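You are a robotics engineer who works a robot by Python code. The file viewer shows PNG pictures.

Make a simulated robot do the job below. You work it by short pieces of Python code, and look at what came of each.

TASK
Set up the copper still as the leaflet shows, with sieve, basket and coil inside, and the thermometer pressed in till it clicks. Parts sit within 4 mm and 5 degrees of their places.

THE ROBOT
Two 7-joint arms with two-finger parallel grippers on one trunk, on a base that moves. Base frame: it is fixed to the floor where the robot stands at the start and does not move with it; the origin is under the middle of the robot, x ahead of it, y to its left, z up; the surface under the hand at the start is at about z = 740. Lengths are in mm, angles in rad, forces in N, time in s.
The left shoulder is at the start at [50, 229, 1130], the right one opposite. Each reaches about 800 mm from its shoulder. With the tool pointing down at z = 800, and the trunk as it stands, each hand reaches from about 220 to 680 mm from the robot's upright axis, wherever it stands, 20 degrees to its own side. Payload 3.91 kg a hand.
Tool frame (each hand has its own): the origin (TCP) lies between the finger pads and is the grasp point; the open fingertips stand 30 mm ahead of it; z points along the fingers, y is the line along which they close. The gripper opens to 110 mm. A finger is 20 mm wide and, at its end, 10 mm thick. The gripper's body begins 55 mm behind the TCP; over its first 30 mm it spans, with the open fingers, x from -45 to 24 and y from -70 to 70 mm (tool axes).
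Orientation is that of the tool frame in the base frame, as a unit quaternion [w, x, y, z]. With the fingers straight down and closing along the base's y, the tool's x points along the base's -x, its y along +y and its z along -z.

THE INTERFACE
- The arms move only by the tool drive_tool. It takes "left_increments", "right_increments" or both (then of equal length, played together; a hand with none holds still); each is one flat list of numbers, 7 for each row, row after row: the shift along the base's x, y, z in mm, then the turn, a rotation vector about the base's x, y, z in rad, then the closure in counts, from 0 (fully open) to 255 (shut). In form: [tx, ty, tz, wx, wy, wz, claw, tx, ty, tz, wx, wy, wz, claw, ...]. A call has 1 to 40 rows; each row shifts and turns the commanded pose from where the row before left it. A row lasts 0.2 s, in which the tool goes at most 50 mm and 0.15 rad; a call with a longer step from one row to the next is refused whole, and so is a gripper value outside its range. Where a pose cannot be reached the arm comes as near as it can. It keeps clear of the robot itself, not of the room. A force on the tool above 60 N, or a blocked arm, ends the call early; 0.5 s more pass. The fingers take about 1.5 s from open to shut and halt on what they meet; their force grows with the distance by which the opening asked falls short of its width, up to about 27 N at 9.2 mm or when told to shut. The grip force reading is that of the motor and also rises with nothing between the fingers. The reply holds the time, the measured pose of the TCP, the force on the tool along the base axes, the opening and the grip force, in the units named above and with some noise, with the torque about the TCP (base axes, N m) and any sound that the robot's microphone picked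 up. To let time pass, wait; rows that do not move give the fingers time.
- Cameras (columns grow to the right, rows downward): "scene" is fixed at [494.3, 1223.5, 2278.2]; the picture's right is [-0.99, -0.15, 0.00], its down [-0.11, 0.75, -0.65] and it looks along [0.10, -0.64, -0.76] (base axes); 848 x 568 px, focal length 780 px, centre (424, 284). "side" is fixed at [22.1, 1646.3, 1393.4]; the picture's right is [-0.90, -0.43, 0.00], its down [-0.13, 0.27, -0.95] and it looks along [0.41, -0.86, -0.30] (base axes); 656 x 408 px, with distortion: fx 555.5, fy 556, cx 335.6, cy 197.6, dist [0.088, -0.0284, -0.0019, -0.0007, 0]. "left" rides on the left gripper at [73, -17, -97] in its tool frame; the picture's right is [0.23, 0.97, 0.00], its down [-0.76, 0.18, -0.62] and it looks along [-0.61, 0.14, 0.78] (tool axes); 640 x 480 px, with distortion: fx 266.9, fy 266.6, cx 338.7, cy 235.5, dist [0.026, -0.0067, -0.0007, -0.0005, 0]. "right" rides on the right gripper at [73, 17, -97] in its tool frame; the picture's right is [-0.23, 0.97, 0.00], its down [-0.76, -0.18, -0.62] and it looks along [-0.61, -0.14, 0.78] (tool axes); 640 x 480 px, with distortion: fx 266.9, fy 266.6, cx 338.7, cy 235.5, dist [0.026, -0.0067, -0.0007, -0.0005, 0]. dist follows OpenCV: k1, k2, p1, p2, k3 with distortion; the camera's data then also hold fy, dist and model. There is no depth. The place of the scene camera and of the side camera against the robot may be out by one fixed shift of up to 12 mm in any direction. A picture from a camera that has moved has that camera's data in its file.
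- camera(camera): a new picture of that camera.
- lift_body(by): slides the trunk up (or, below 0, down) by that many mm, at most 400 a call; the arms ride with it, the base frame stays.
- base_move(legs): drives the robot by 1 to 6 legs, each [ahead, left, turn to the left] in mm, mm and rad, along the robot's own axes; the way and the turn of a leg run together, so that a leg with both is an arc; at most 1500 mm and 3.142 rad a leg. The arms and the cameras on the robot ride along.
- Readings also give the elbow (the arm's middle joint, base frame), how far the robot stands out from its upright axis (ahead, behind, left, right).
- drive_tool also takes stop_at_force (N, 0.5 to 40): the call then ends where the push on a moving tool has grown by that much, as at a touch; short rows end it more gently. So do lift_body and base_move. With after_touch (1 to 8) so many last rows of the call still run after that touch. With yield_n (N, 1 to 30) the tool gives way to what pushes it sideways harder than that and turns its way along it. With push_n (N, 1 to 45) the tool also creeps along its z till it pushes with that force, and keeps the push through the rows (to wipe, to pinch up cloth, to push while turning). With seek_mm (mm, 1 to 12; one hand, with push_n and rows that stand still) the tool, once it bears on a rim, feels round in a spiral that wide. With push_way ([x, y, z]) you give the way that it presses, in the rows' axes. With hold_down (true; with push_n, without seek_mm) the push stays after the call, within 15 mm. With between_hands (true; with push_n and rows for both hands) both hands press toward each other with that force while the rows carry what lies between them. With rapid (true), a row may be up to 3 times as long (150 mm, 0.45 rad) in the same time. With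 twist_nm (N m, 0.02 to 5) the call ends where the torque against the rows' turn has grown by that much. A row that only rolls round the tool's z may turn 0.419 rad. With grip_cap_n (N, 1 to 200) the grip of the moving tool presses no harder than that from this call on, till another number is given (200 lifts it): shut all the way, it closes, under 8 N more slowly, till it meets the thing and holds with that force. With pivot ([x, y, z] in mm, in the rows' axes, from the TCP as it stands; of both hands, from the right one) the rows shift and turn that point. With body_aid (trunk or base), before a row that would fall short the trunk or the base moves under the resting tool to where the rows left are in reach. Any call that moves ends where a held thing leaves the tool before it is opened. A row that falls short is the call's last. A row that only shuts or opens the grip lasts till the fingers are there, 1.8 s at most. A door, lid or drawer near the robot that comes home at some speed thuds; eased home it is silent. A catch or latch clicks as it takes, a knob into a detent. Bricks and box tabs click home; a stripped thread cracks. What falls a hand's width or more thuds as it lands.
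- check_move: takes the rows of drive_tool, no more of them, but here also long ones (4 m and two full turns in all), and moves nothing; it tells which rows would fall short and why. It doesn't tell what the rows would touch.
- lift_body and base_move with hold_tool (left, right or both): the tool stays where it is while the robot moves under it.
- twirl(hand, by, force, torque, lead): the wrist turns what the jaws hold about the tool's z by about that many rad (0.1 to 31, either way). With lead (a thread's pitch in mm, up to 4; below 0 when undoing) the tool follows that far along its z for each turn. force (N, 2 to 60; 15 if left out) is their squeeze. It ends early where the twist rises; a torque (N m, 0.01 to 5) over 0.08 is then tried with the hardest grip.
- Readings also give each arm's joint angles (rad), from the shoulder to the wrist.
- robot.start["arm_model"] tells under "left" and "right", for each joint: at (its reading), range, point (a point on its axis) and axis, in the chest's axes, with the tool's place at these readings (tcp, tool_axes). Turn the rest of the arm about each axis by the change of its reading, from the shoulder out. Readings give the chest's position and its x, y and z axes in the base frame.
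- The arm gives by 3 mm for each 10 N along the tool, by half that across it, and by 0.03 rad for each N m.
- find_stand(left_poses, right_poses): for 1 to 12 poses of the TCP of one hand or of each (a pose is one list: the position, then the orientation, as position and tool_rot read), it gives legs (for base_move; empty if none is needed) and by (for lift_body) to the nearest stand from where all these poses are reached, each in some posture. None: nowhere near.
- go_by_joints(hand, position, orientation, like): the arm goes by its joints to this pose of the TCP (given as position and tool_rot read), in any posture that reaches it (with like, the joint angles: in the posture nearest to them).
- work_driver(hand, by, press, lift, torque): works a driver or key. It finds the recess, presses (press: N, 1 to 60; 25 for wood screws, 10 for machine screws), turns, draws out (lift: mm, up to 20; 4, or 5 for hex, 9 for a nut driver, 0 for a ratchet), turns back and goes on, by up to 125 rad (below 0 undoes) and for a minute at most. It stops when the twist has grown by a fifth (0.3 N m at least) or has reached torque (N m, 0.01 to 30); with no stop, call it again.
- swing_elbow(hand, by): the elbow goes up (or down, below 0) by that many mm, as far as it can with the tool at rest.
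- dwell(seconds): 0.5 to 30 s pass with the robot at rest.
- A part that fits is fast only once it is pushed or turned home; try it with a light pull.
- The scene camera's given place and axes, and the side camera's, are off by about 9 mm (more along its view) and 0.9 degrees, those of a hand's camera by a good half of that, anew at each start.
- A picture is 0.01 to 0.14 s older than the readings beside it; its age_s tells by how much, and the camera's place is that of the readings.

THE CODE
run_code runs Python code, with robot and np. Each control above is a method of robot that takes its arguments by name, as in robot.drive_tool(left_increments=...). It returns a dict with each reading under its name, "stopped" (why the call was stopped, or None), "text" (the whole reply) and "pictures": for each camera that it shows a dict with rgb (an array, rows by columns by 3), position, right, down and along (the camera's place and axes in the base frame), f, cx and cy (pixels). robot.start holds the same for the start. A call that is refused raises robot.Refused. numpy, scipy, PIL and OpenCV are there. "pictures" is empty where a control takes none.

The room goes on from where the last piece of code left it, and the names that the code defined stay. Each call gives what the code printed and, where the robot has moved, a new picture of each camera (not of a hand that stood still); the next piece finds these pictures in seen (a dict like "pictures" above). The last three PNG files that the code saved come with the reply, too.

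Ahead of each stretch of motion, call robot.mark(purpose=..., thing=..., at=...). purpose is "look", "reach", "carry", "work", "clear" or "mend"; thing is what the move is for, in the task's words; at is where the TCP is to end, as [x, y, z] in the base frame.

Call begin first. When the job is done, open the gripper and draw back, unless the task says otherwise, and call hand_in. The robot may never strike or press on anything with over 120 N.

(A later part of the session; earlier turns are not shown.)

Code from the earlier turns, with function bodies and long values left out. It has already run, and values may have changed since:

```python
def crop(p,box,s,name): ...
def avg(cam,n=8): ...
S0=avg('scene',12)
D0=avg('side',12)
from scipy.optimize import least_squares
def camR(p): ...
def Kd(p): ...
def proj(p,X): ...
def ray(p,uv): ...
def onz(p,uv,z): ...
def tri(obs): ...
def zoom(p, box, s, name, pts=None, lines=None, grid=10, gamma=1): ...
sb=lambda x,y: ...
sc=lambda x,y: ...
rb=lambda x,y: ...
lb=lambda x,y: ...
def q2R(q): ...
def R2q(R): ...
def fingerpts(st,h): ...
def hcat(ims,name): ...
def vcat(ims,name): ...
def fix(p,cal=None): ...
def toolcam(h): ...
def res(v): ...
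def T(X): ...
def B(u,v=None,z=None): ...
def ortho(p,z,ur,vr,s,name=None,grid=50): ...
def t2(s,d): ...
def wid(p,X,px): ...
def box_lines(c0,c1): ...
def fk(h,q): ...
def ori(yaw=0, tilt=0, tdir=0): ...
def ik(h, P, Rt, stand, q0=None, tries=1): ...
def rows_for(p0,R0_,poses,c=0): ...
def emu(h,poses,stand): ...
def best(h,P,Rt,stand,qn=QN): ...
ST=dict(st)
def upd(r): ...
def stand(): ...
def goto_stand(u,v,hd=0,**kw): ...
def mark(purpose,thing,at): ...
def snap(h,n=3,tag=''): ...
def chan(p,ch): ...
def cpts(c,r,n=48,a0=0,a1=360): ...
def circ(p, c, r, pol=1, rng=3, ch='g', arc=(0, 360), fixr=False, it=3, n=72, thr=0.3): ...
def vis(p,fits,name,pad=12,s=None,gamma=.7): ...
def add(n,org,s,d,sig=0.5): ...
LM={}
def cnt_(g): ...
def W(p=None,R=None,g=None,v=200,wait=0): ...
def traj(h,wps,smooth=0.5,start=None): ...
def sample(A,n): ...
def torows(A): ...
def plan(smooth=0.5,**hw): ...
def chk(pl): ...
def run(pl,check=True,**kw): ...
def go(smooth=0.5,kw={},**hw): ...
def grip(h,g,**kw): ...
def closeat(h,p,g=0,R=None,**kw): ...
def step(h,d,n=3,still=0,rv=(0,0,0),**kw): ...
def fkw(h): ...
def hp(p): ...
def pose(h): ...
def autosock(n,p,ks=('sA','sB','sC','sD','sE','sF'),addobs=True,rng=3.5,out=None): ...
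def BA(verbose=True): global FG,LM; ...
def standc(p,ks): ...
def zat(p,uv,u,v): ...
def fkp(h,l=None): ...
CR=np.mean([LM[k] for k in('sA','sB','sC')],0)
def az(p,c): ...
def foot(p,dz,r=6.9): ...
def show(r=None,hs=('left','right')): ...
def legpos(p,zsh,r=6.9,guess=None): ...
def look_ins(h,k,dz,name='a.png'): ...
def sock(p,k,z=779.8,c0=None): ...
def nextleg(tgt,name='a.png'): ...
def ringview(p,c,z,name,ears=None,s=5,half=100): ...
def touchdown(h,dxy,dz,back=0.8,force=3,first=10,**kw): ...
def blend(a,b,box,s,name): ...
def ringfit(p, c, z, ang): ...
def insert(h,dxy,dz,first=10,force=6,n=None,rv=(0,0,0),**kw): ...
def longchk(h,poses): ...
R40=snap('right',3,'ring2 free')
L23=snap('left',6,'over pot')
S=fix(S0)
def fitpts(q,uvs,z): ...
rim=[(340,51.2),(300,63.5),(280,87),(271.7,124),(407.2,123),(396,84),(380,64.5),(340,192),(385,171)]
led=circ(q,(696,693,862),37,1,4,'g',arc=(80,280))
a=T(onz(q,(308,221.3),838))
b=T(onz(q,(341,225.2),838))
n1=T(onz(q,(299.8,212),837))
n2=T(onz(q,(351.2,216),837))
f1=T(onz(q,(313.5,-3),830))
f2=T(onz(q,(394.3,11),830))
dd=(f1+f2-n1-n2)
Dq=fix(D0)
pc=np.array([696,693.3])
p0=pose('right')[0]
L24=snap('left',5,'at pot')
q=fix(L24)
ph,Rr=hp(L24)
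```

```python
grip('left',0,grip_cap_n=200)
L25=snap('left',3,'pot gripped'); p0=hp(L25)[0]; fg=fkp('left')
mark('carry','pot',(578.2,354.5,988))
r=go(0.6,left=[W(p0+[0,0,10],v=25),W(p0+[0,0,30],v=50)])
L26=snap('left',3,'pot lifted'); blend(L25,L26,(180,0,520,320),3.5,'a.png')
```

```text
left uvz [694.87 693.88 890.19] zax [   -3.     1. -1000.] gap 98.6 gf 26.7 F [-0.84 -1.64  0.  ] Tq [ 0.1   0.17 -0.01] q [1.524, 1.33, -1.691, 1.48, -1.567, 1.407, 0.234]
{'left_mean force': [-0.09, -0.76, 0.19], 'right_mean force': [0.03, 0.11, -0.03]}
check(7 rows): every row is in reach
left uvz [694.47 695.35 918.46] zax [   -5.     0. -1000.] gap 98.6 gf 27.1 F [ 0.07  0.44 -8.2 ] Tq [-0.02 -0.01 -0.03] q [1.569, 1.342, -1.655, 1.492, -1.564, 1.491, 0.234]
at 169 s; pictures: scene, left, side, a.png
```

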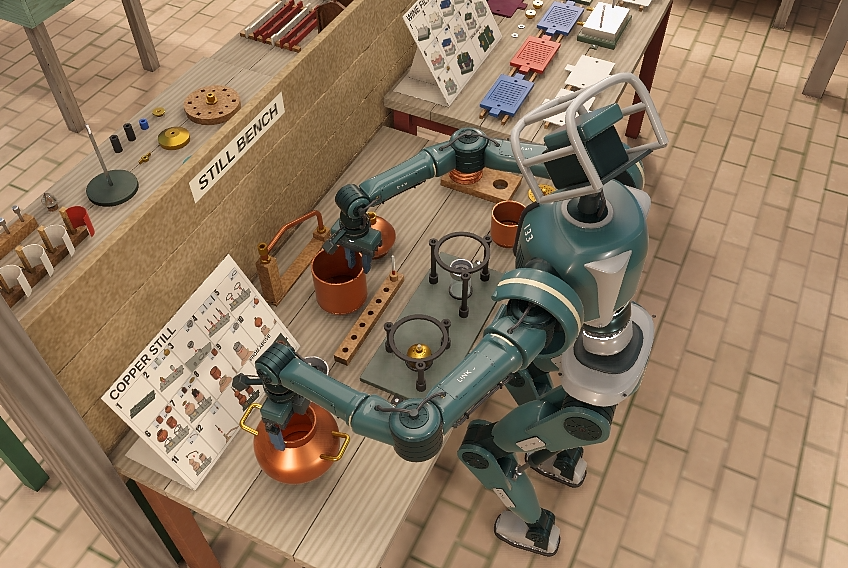

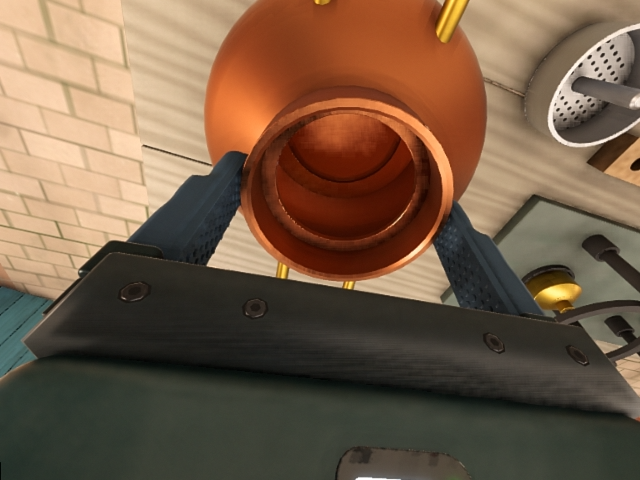

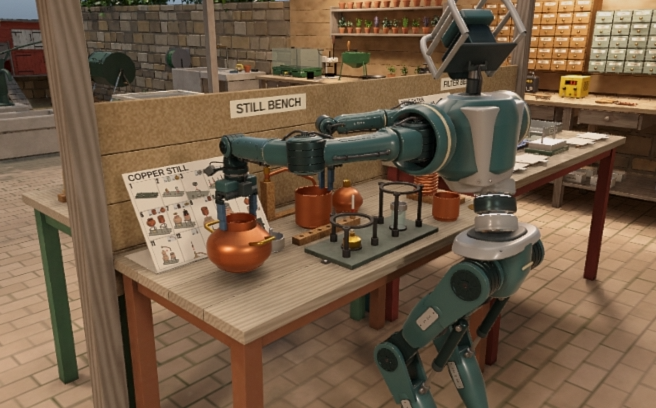

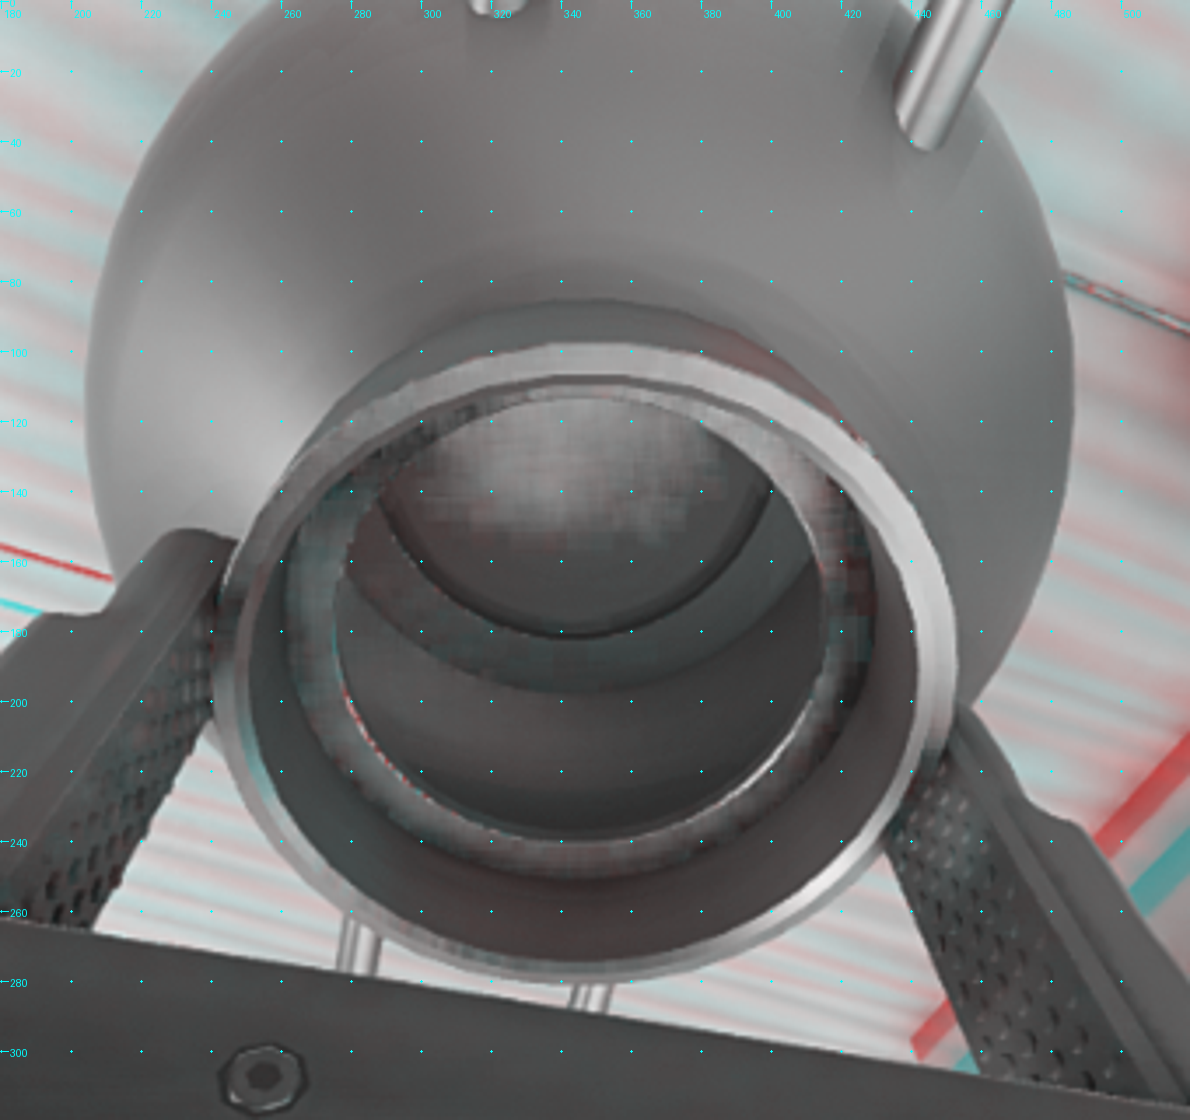

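```python
r=go(0.8,left=[W((688,675,990),v=100),W((660,590,1028),ori(183.5),v=120),W((584,372,1028),ori(180),v=130),W((578.2,354.5,1012),v=45)])
L27=snap('left',6,'pot over ring'); q=fix(L27); ph,Rr=hp(L27); D6=snap('side',8); S4=snap('scene',8)
blend(L25,L27,(180,0,520,320),3,'a.png')
hcat([zoom(D6,(305,170,400,265),9,None,gamma=.8),zoom(S4,(365,270,475,400),7,None,gamma=.8)],'b.png')
```

```text
check(24 rows): every row is in reach
left uvz [ 578.82  353.13 1014.94] zax [    3.     2. -1000.] gap 98.6 gf 26.8 F [ 0.69 -0.51 -8.9 ] Tq [-0.    0.01  0.02] q [1.796, 0.873, -1.546, 2.295, -1.337, 1.621, 1.428]
at 174 s; pictures: scene, left, side, a.png, b.png
```

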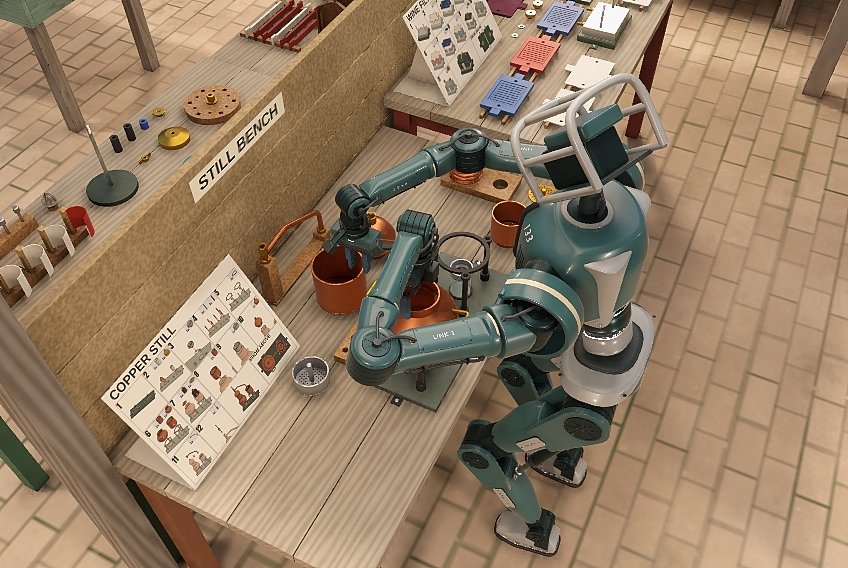

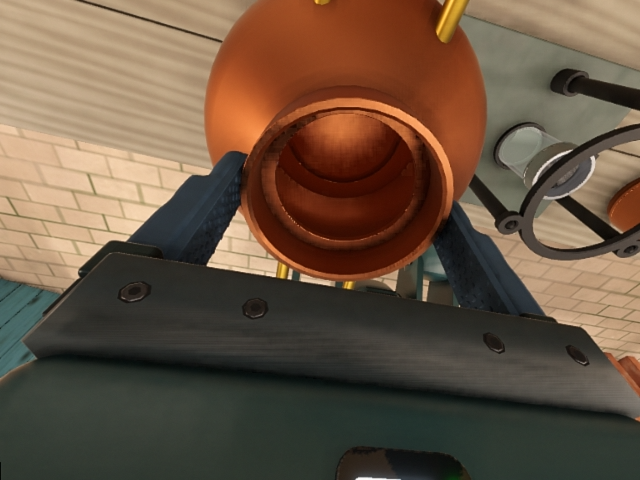

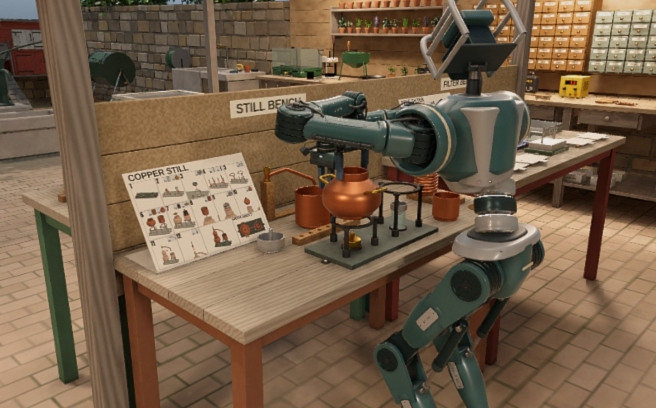

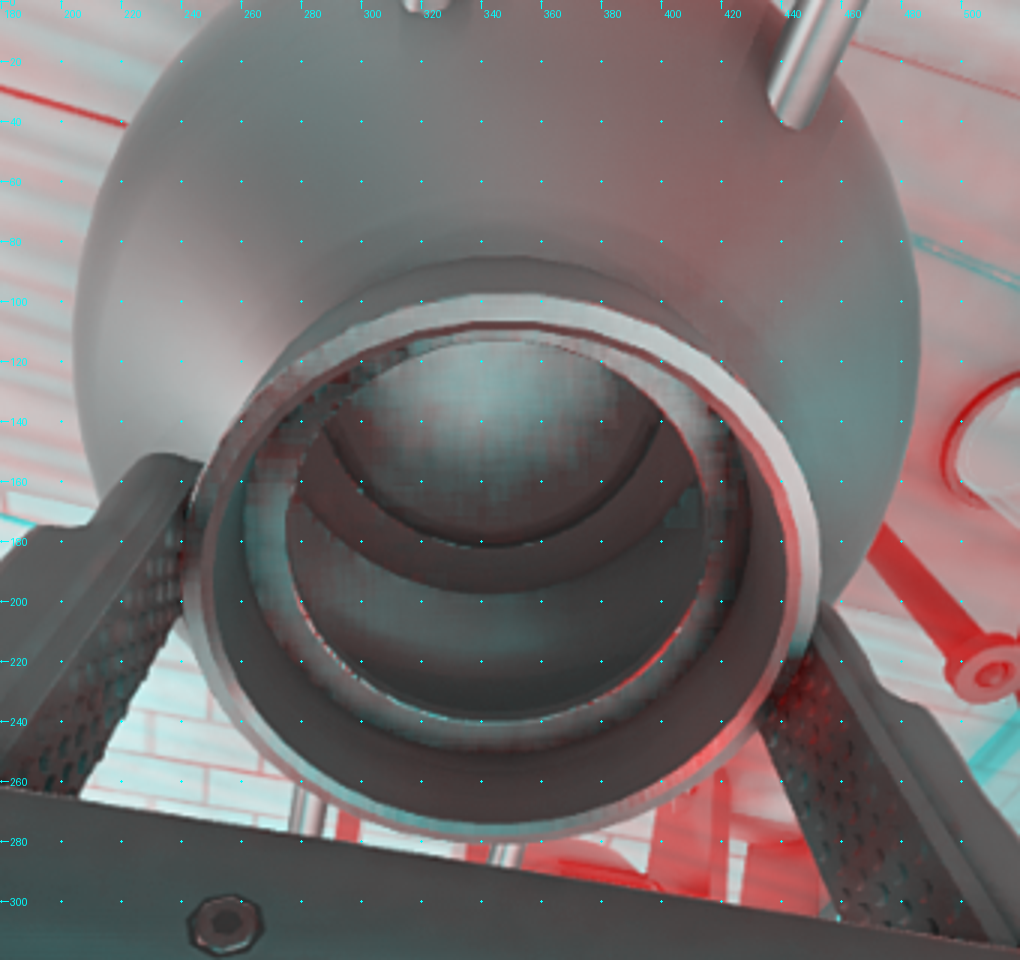

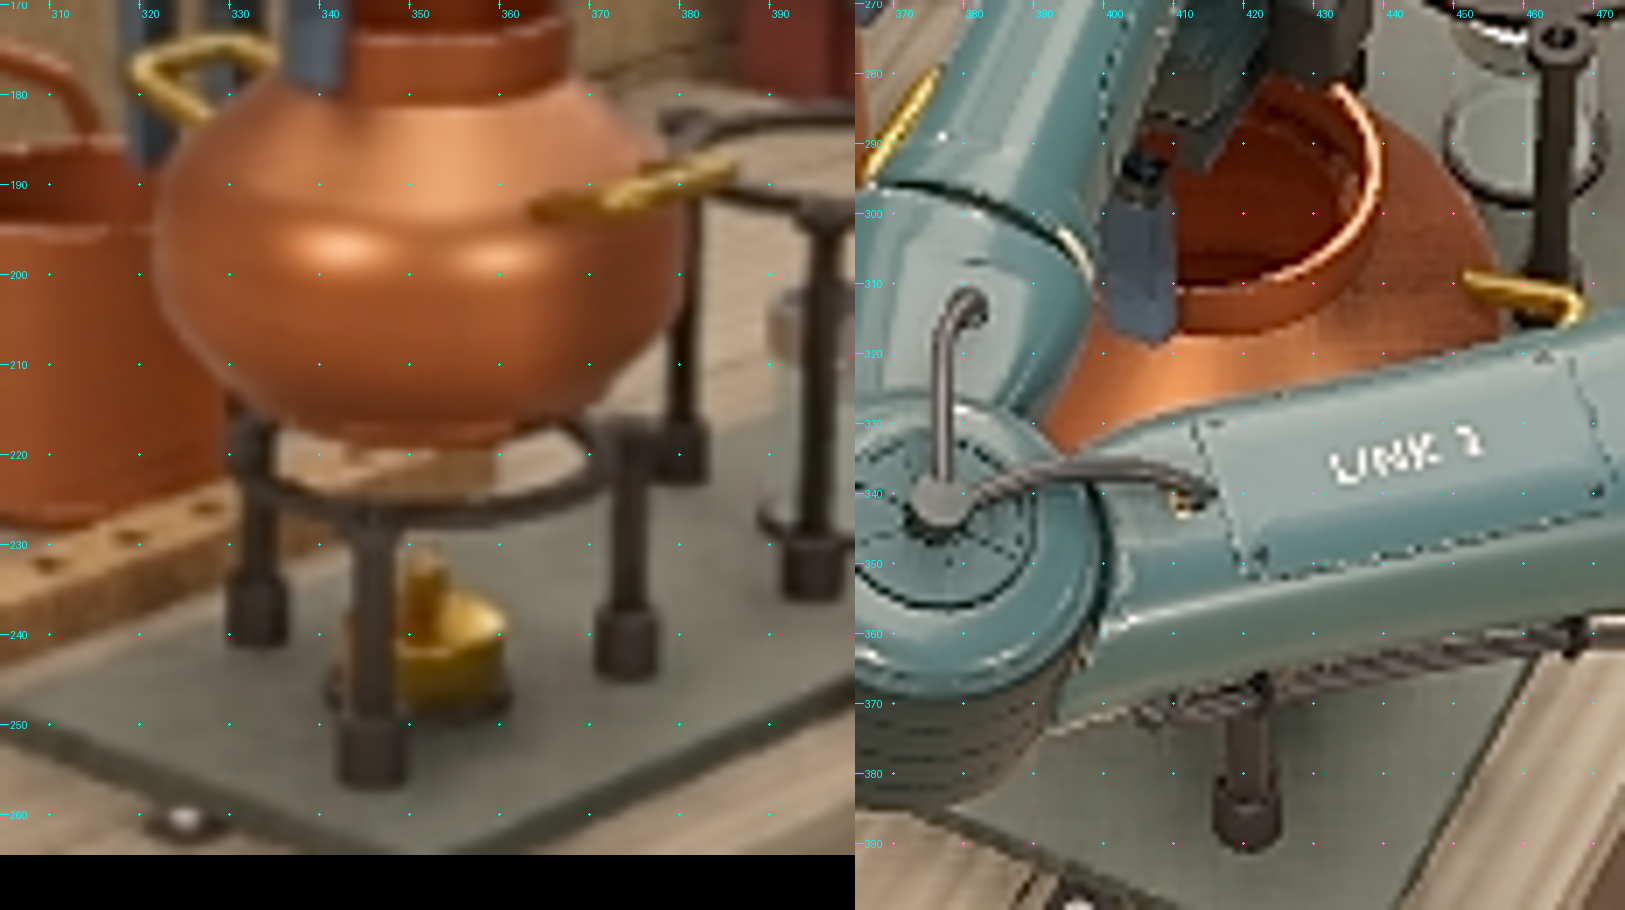

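```python
a=az(q,LM['sA']); f=circ(q,np.r_[LM['sA'][:2],757],12,1,4,'g',arc=(a-70,a+70),fixr=True); print('sA foot',f['c'][:2]-LM['sA'][:2],f['frac'])
x,ears=ringfit(L27,CR[:2],904,0); print(x[:2]-CR[:2])
ln=[proj(q,cpts(np.r_[LM[k][:2],z],r_)) for k in('sA','sB','sC') for z,r_ in((779.8,12),(904,11.6))]+[proj(q,cpts(np.r_[CR[:2],z],r_)) for z,r_ in((904,67.6),(762,30))]
zoom(L27,(460,50,640,280),6,'a.png',lines=ln,gamma=.7)
f=circ(q,ph+[0,0,-28],36.3,1,4,'g',arc=(80,280)); print('ledge',f['c']-ph,f['r'],f['frac'])
for z in(-11,-13): print(fitpts(q,[(346,97.4),(300,107),(453.2,187),(440,141),(346,280.6),(400,266.5),(290,267.7)],ph[2]+z)[:3]-[ph[0],ph[1],0])
print(fkp('left'),T(ST['left_position']),ph)
```

```text
sA foot [-0.99 -0.11] 1.0
ring [577.35 113.9  902.95] tilt [-0.15  0.35] yaw 0.32 n 148 med 0.2
[-0.74 -0.78]
ledge [  5.22   1.06 -28.  ] 36.01202791838302 0.9305555555555556
[ 1.17  0.1  48.61]
[-0.07 -0.25 49.52]
[ 580.78  353.51 1014.57] [ 579.62  352.63 1014.3 ] [ 578.82  353.13 1014.94]
at 174 s; pictures: a.png
```

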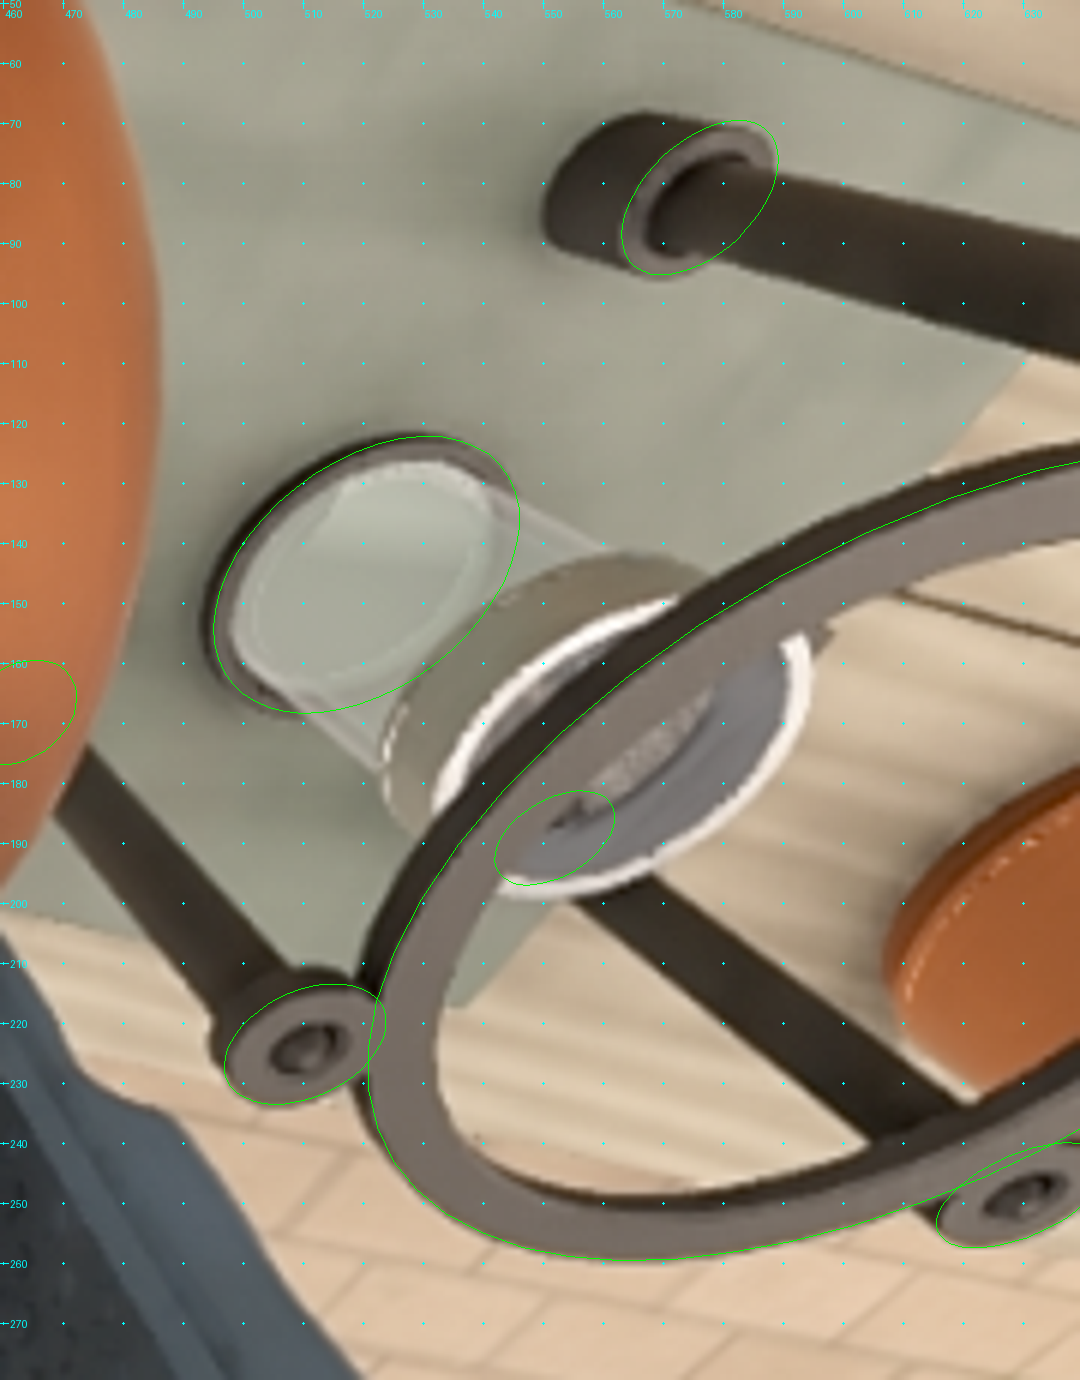

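```python
r=insert('left',(-1.5,1.1),36,first=8,force=8,n=9,rv=(0,0.006,0))
L28=snap('left',4,'pot down'); D7=snap('side',8)
print('bottom z',fkp('left')[2]-fg[2]+741.5)
hcat([zoom(D7,(305,170,400,265),9,None,gamma=.8),blend(L25,L28,(180,0,520,320),2.6,None)],'a.png')
```

```text
STOPPED: stopped in row 10 (left hand): the force on the tool changed by as much as was asked; the 
left uvz [577.65 355.04 989.54] zax [   -4.     2. -1000.] gap 98.6 gf 26.8 F [-0.03  0.41 -7.9 ] Tq [-0.04 -0.    0.01] q [1.733, 0.883, -1.587, 2.318, -1.415, 1.583, 1.433]
travel 24.7 fk [578.31 355.69 989.88]
bottom z 839.0246721092396
at 176 s; pictures: scene, left, side, a.png
```

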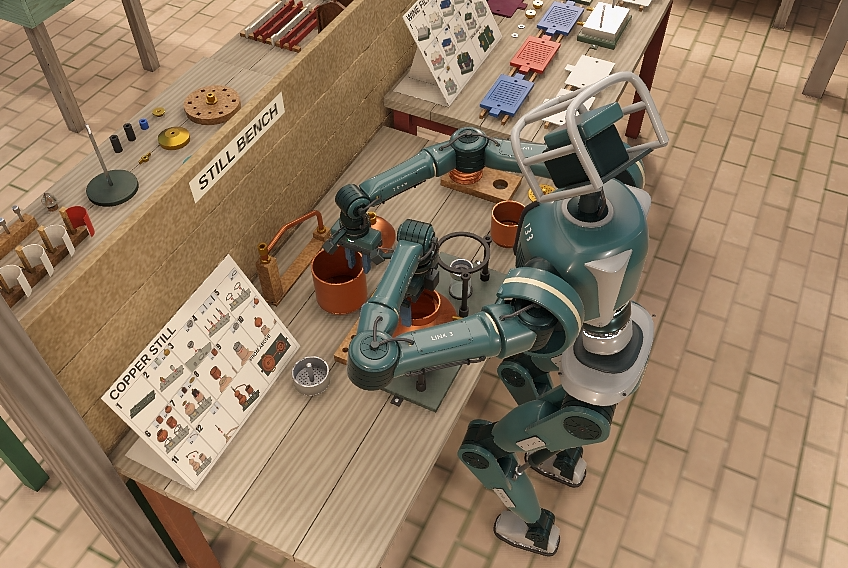

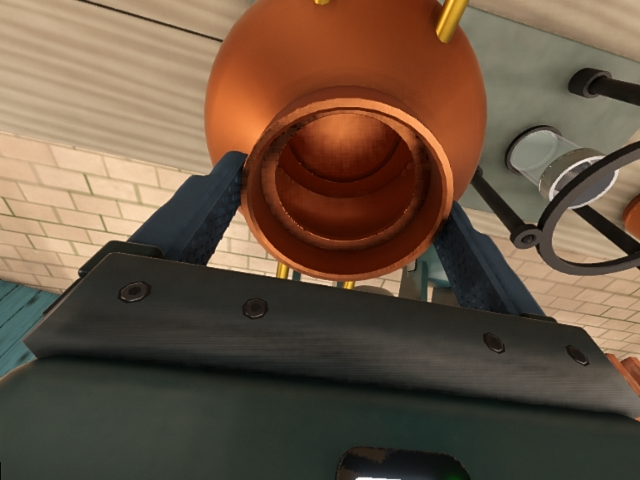

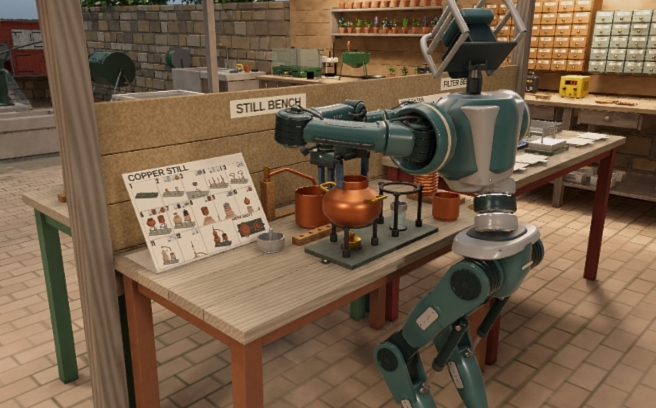

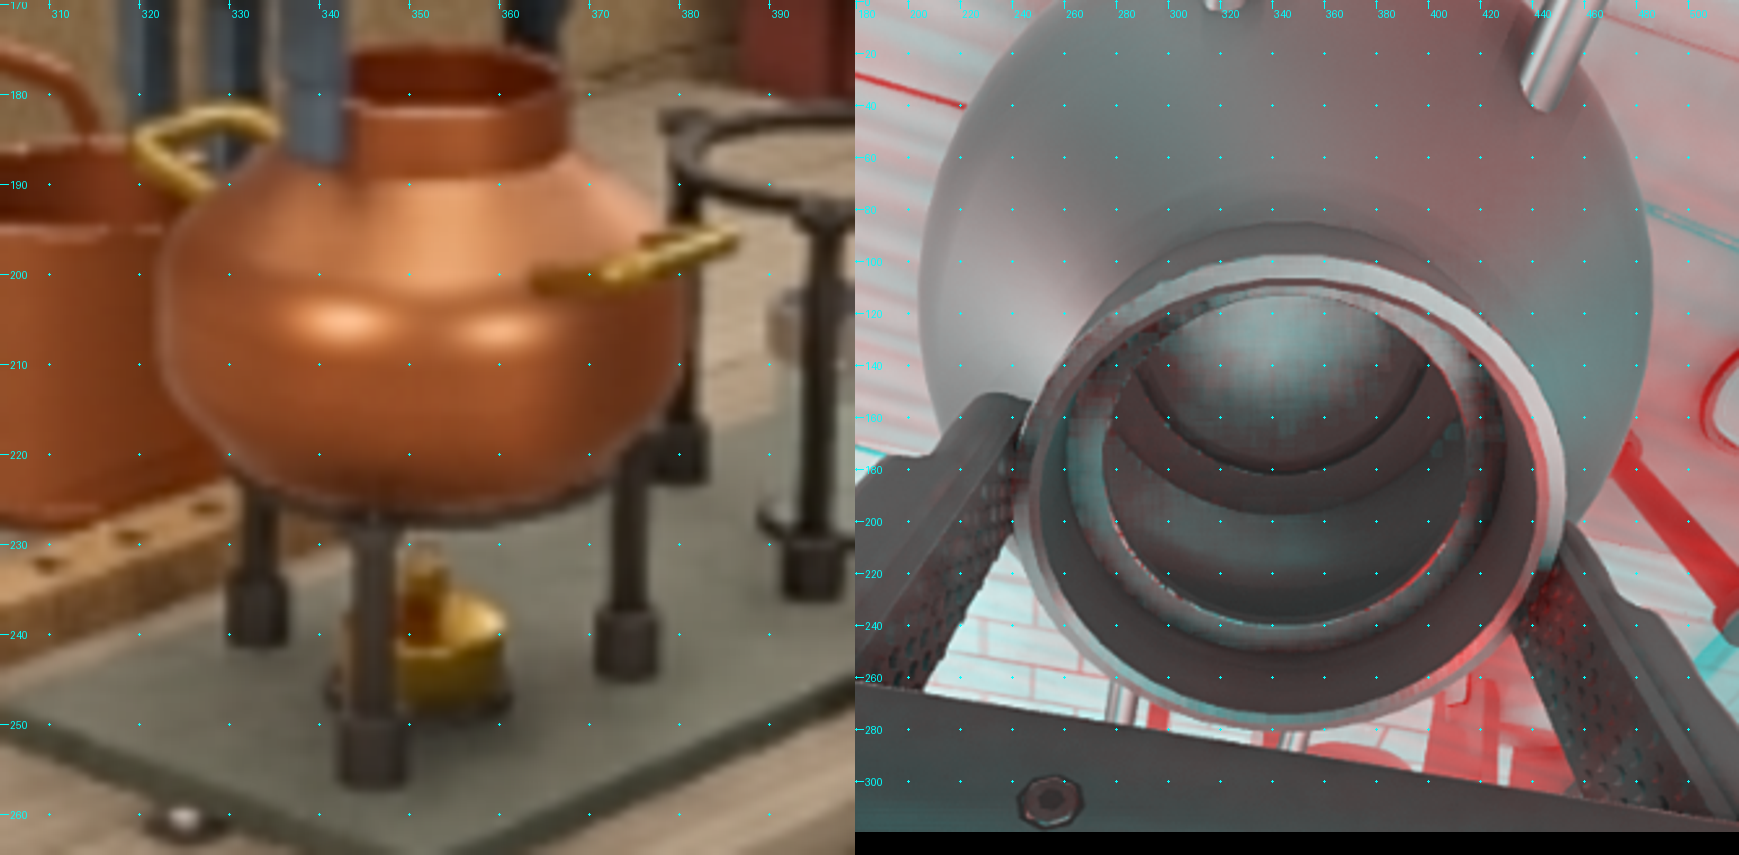

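```python
mark('clear','pot',(578,354.5,1050)); grip('left',110)
L29=snap('left',4,'pot free'); q=fix(L29); ph,Rr=hp(L29)
a=blend(L28,L29,(180,0,520,320),2.6,None)
R41=snap('right',5,'over bucket'); q=fix(R41); ph,Rr=hp(R41); print(ph)
for z in (862,864,866):
    f=circ(q,(848.5,252.8,z),61.5,1,4,'g',arc=(-100,60)); g=circ(q,(848.5,252.8,z),65.5,0,2.5,'red'); print(z,f['c'],f['r'],f['frac'],g['c'],g['r'],g['frac'])
g=circ(q,(848.5,252.8,864),65.5,-1,3,'red'); h_=circ(q,(848.5,252.8,750),7,1,4,'red'); print(h_['c'],h_['r'])
b=zoom(R41,(320,0,620,260),3.4,None,lines=[proj(q,cpts(g['c'],g['r'])),proj(q,cpts(g['c'],g['r']-4)),proj(q,cpts(h_['c'],h_['r']))],grid=20)
hcat([a,b],'a.png')
```

```text
left uvz [577.95 354.96 989.78] zax [   -3.     2. -1000.] gap 110.1 gf 0.1 F [-0.   -0.32 -0.1 ] Tq [ 0.    0.02 -0.02] q [1.733, 0.883, -1.585, 2.316, -1.417, 1.583, 1.431]
{'left_mean force': [-0.03, 0.14, -2.41], 'right_mean force': [0.19, 0.07, 0.48]}
[786.46 253.42 913.51]
862 [851.2  251.63 862.  ] 62.78268200442237 0.9444444444444444 [848.43 251.82 862.  ] 65.10391719945852 0.5
864 [850.51 252.6  864.  ] 61.903764414953805 0.9444444444444444 [847.76 252.8  864.  ] 64.20502658753756 0.4861111111111111
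866 [849.8  253.58 866.  ] 61.03662202042972 0.9444444444444444 [849.55 253.41 866.  ] 65.50133461433015 0.6805555555555556
[850.98 252.24 750.  ] 7.31128043214603
at 177 s; pictures: scene, left, side, a.png
```

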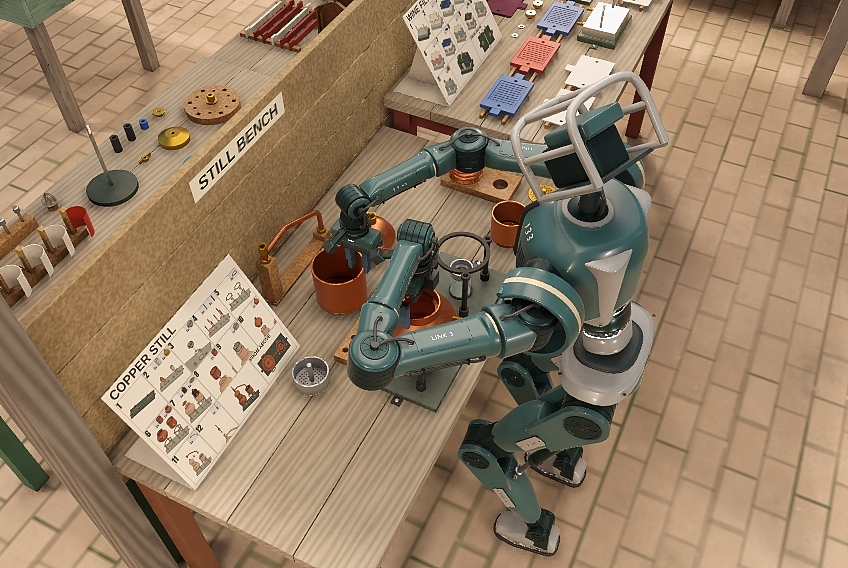

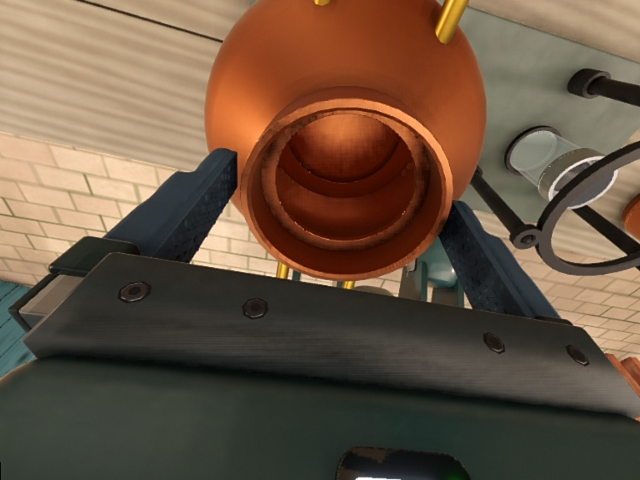

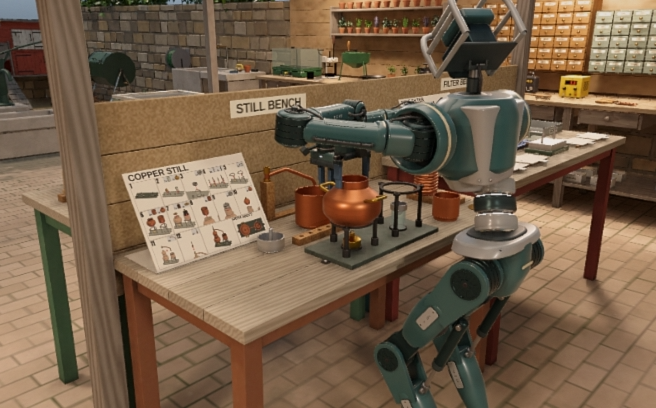

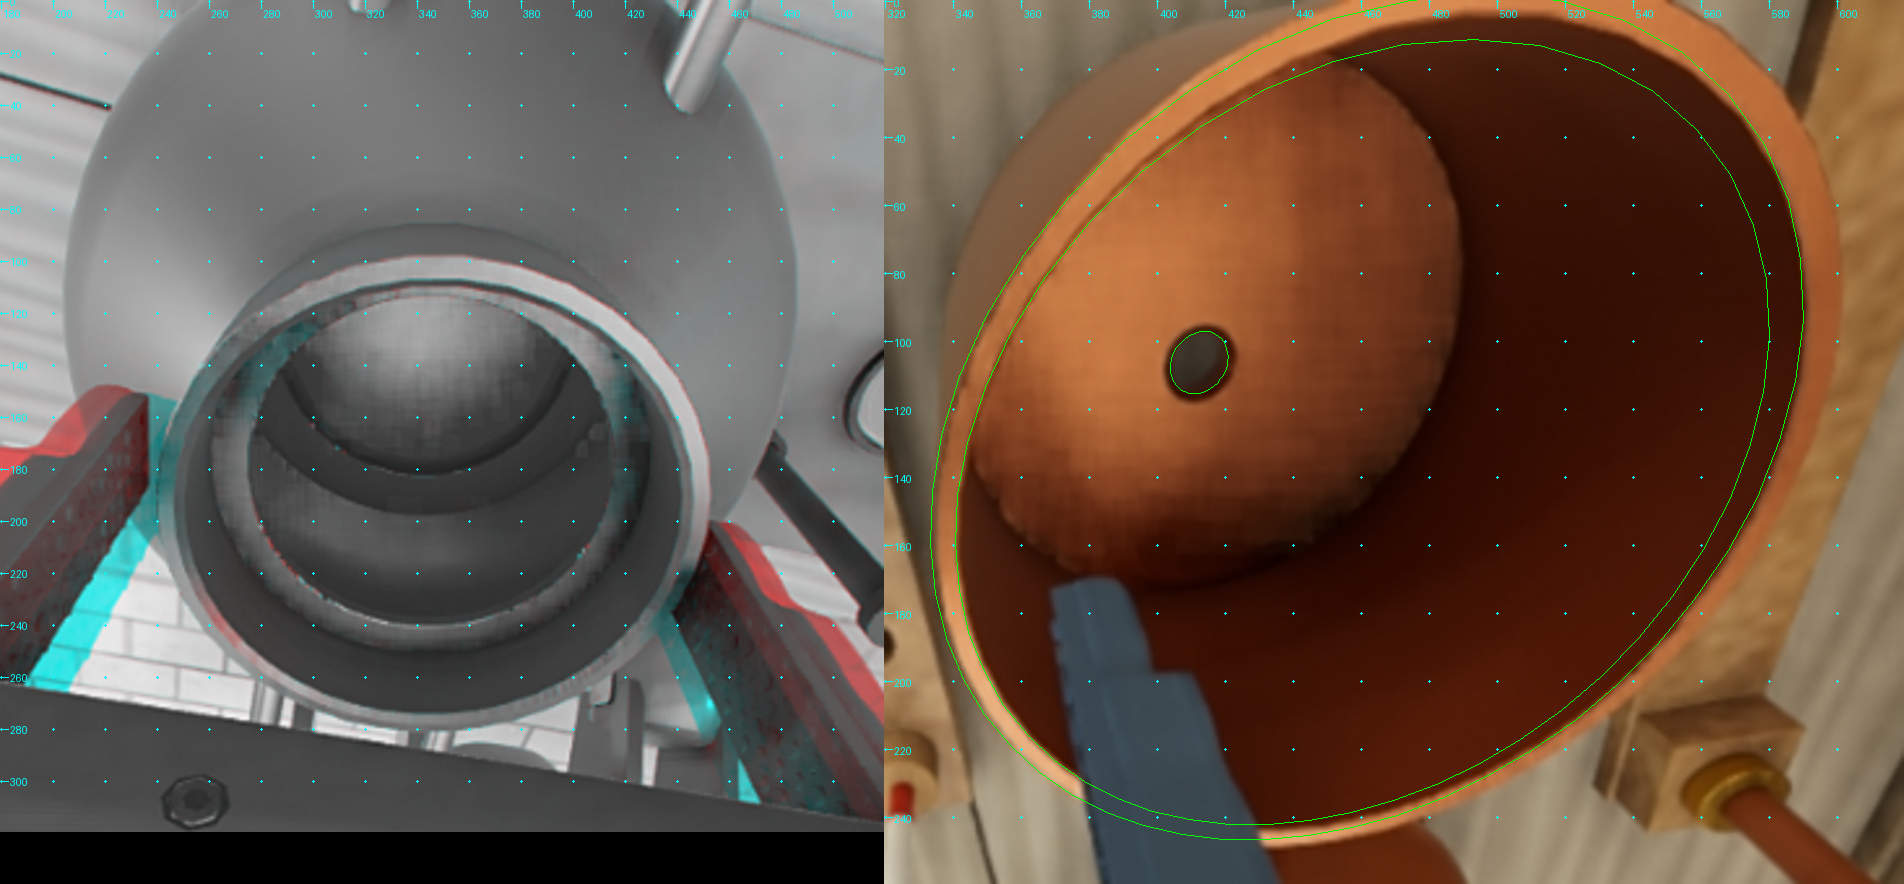

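```python
mark('reach','bucket',(786.4,253.1,845))
p0=pose('left')[0]
r=go(0.6,left=[W(p0+[0,0,50],v=100),W((660,440,1040),ori(170),80,v=170),W((784,506,900),ori(150),32,v=180)],
  right=[W((786.4,253.1,885),ori(-90),v=70),W((786.4,253.1,845),v=70)])
R42=snap('right',4,'at bucket')
grip('right',0)
R43=snap('right',4,'bucket gripped'); fg=fkp('right'); p0=hp(R43)[0]
mark('carry','bucket',(514.7,114.7,1000))
r=go(0.6,right=[W(p0+[0,0,10],v=25),W(p0+[0,0,35],v=55)])
R44=snap('right',4,'bucket lifted')
hcat([blend(R42,R43,(300,0,640,300),2.7,None),blend(R43,R44,(300,0,640,300),2.7,None)],'a.png')
```

```text
check(15 rows): every row is in reach
left uvz [783.1  507.53 900.15] zax [   -3.    -2. -1000.] gap 31.9 gf 0.1 F [ 0.38  0.12 -0.4 ] Tq [0.02 0.02 0.03] q [1.484, 0.876, -1.597, 1.428, -1.609, 1.473, 0.033]
right uvz [786.38 253.43 847.15] zax [   -2.    -0. -1000.] gap 30.4 gf 0.2 F [0.48 0.15 0.6 ] Tq [-0.02 -0.03  0.02] q [1.407, -0.098, -1.674, 0.892, -1.642, 1.403, -0.565]
right uvz [786.43 253.1  847.05] zax [    0.    -1. -1000.] gap 4.9 gf 27.8 F [-0.13 -0.57 -0.3 ] Tq [ 0.01  0.07 -0.06] q [1.407, -0.096, -1.676, 0.895, -1.644, 1.401, -0.56]
{'left_mean force': [0.13, -0.04, -0.16], 'right_mean force': [-0.37, -0.04, 0.35]}
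check(8 rows): every row is in reach
right uvz [786.51 250.92 881.33] zax [   -4.    -1. -1000.] gap 4.9 gf 27.2 F [ 0.13  0.25 -4.8 ] Tq [0.02 0.31 0.  ] q [1.464, -0.077, -1.646, 0.939, -1.614, 1.457, -0.546]
at 184 s; pictures: scene, right, left, side, a.png
```

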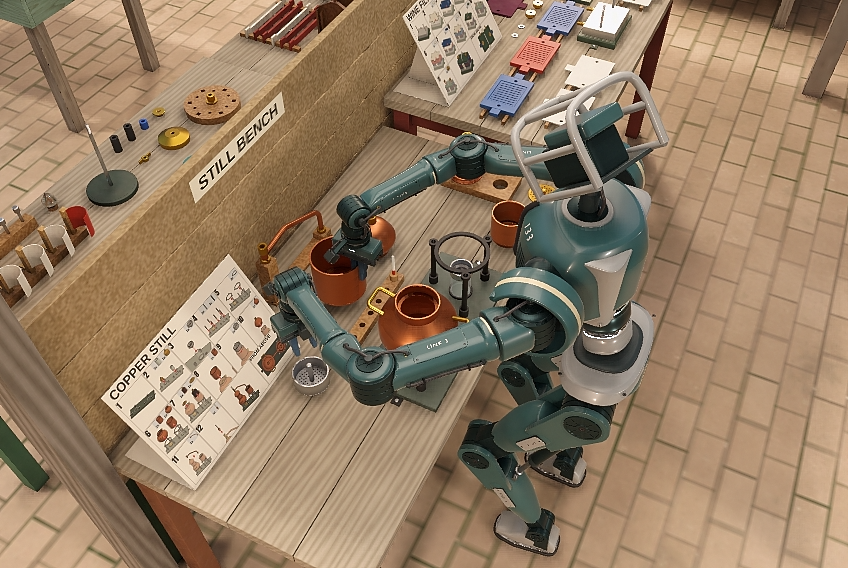

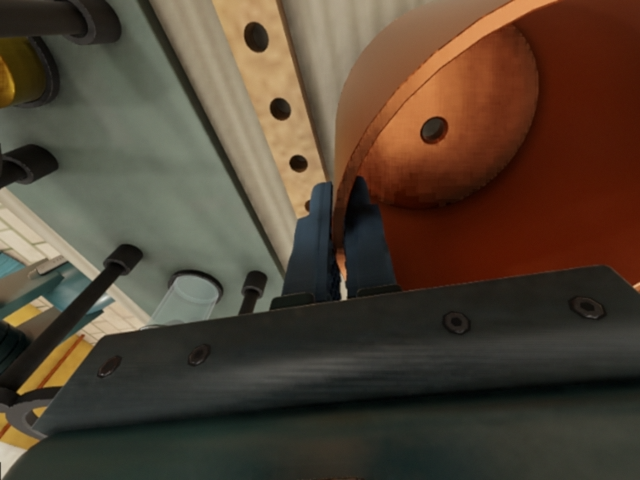

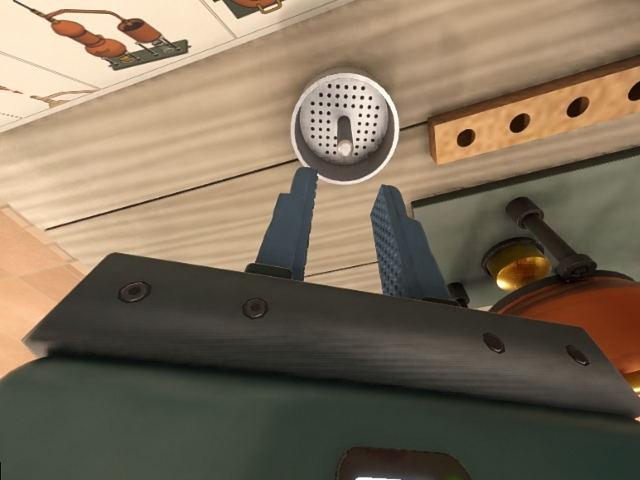

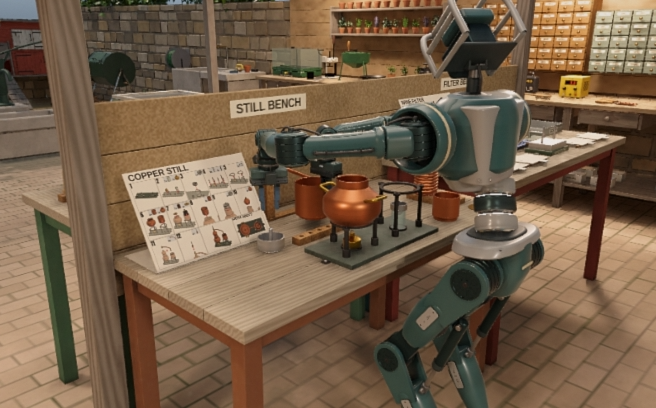

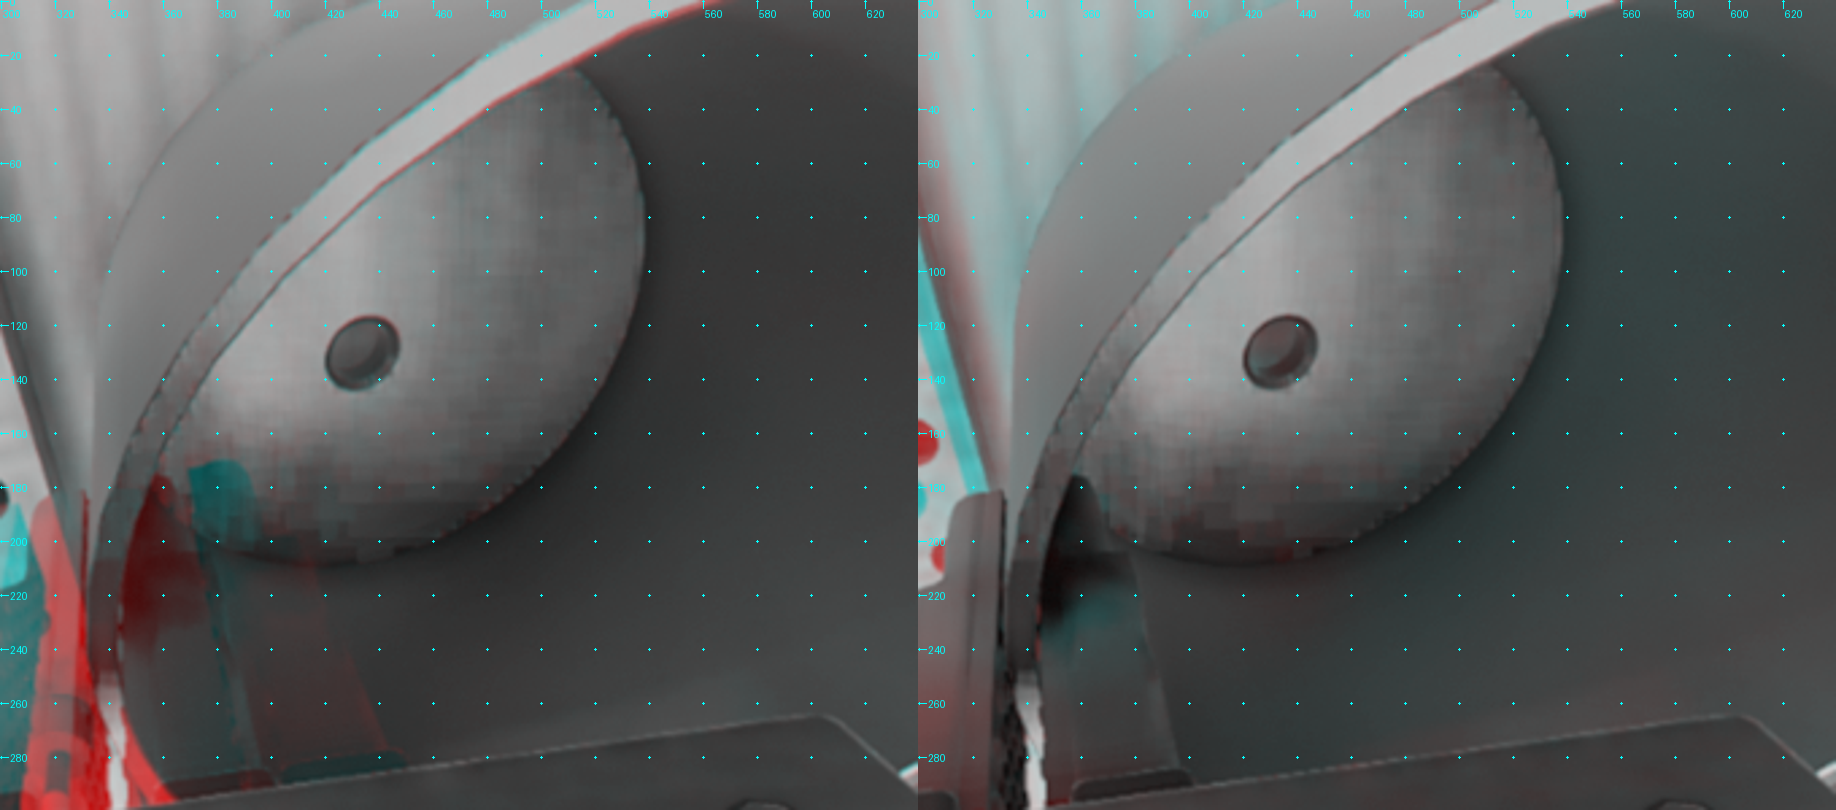

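```python
r=go(0.8,right=[W((780,245,990),v=110),W((700,200,1045),v=130),W((528,122,1045),ori(-90),v=130),W((514.6,114.7,1024),v=50)])
R45=snap('right',6,'bucket over ring'); q=fix(R45); ph,Rr=hp(R45); D8=snap('side',8); S5=snap('scene',8)
ln=[proj(q,cpts(np.r_[LM[k][:2],z],r_)) for k in('sA','sC') for z,r_ in((779.8,12),(904,11.6))]+[proj(q,cpts(np.r_[CR[:2],z],r_)) for z,r_ in((904,67.6),(847,28.6))]
zoom(R45,(260,0,640,300),4,'a.png',lines=ln,gamma=.7,grid=20)
hcat([zoom(D8,(365,135,440,235),9,None,gamma=.8),zoom(S5,(415,195,510,320),7,None,gamma=.8)],'b.png')
```

```text
check(23 rows): every row is in reach
right uvz [ 514.99  117.96 1023.69] zax [   -4.     1. -1000.] gap 4.9 gf 26.6 F [ 0.38  0.12 -4.9 ] Tq [0.05 0.3  0.02] q [1.714, 0.524, -1.391, 2.372, -1.3, 1.655, 0.302]
at 189 s; pictures: scene, right, side, a.png, b.png
```

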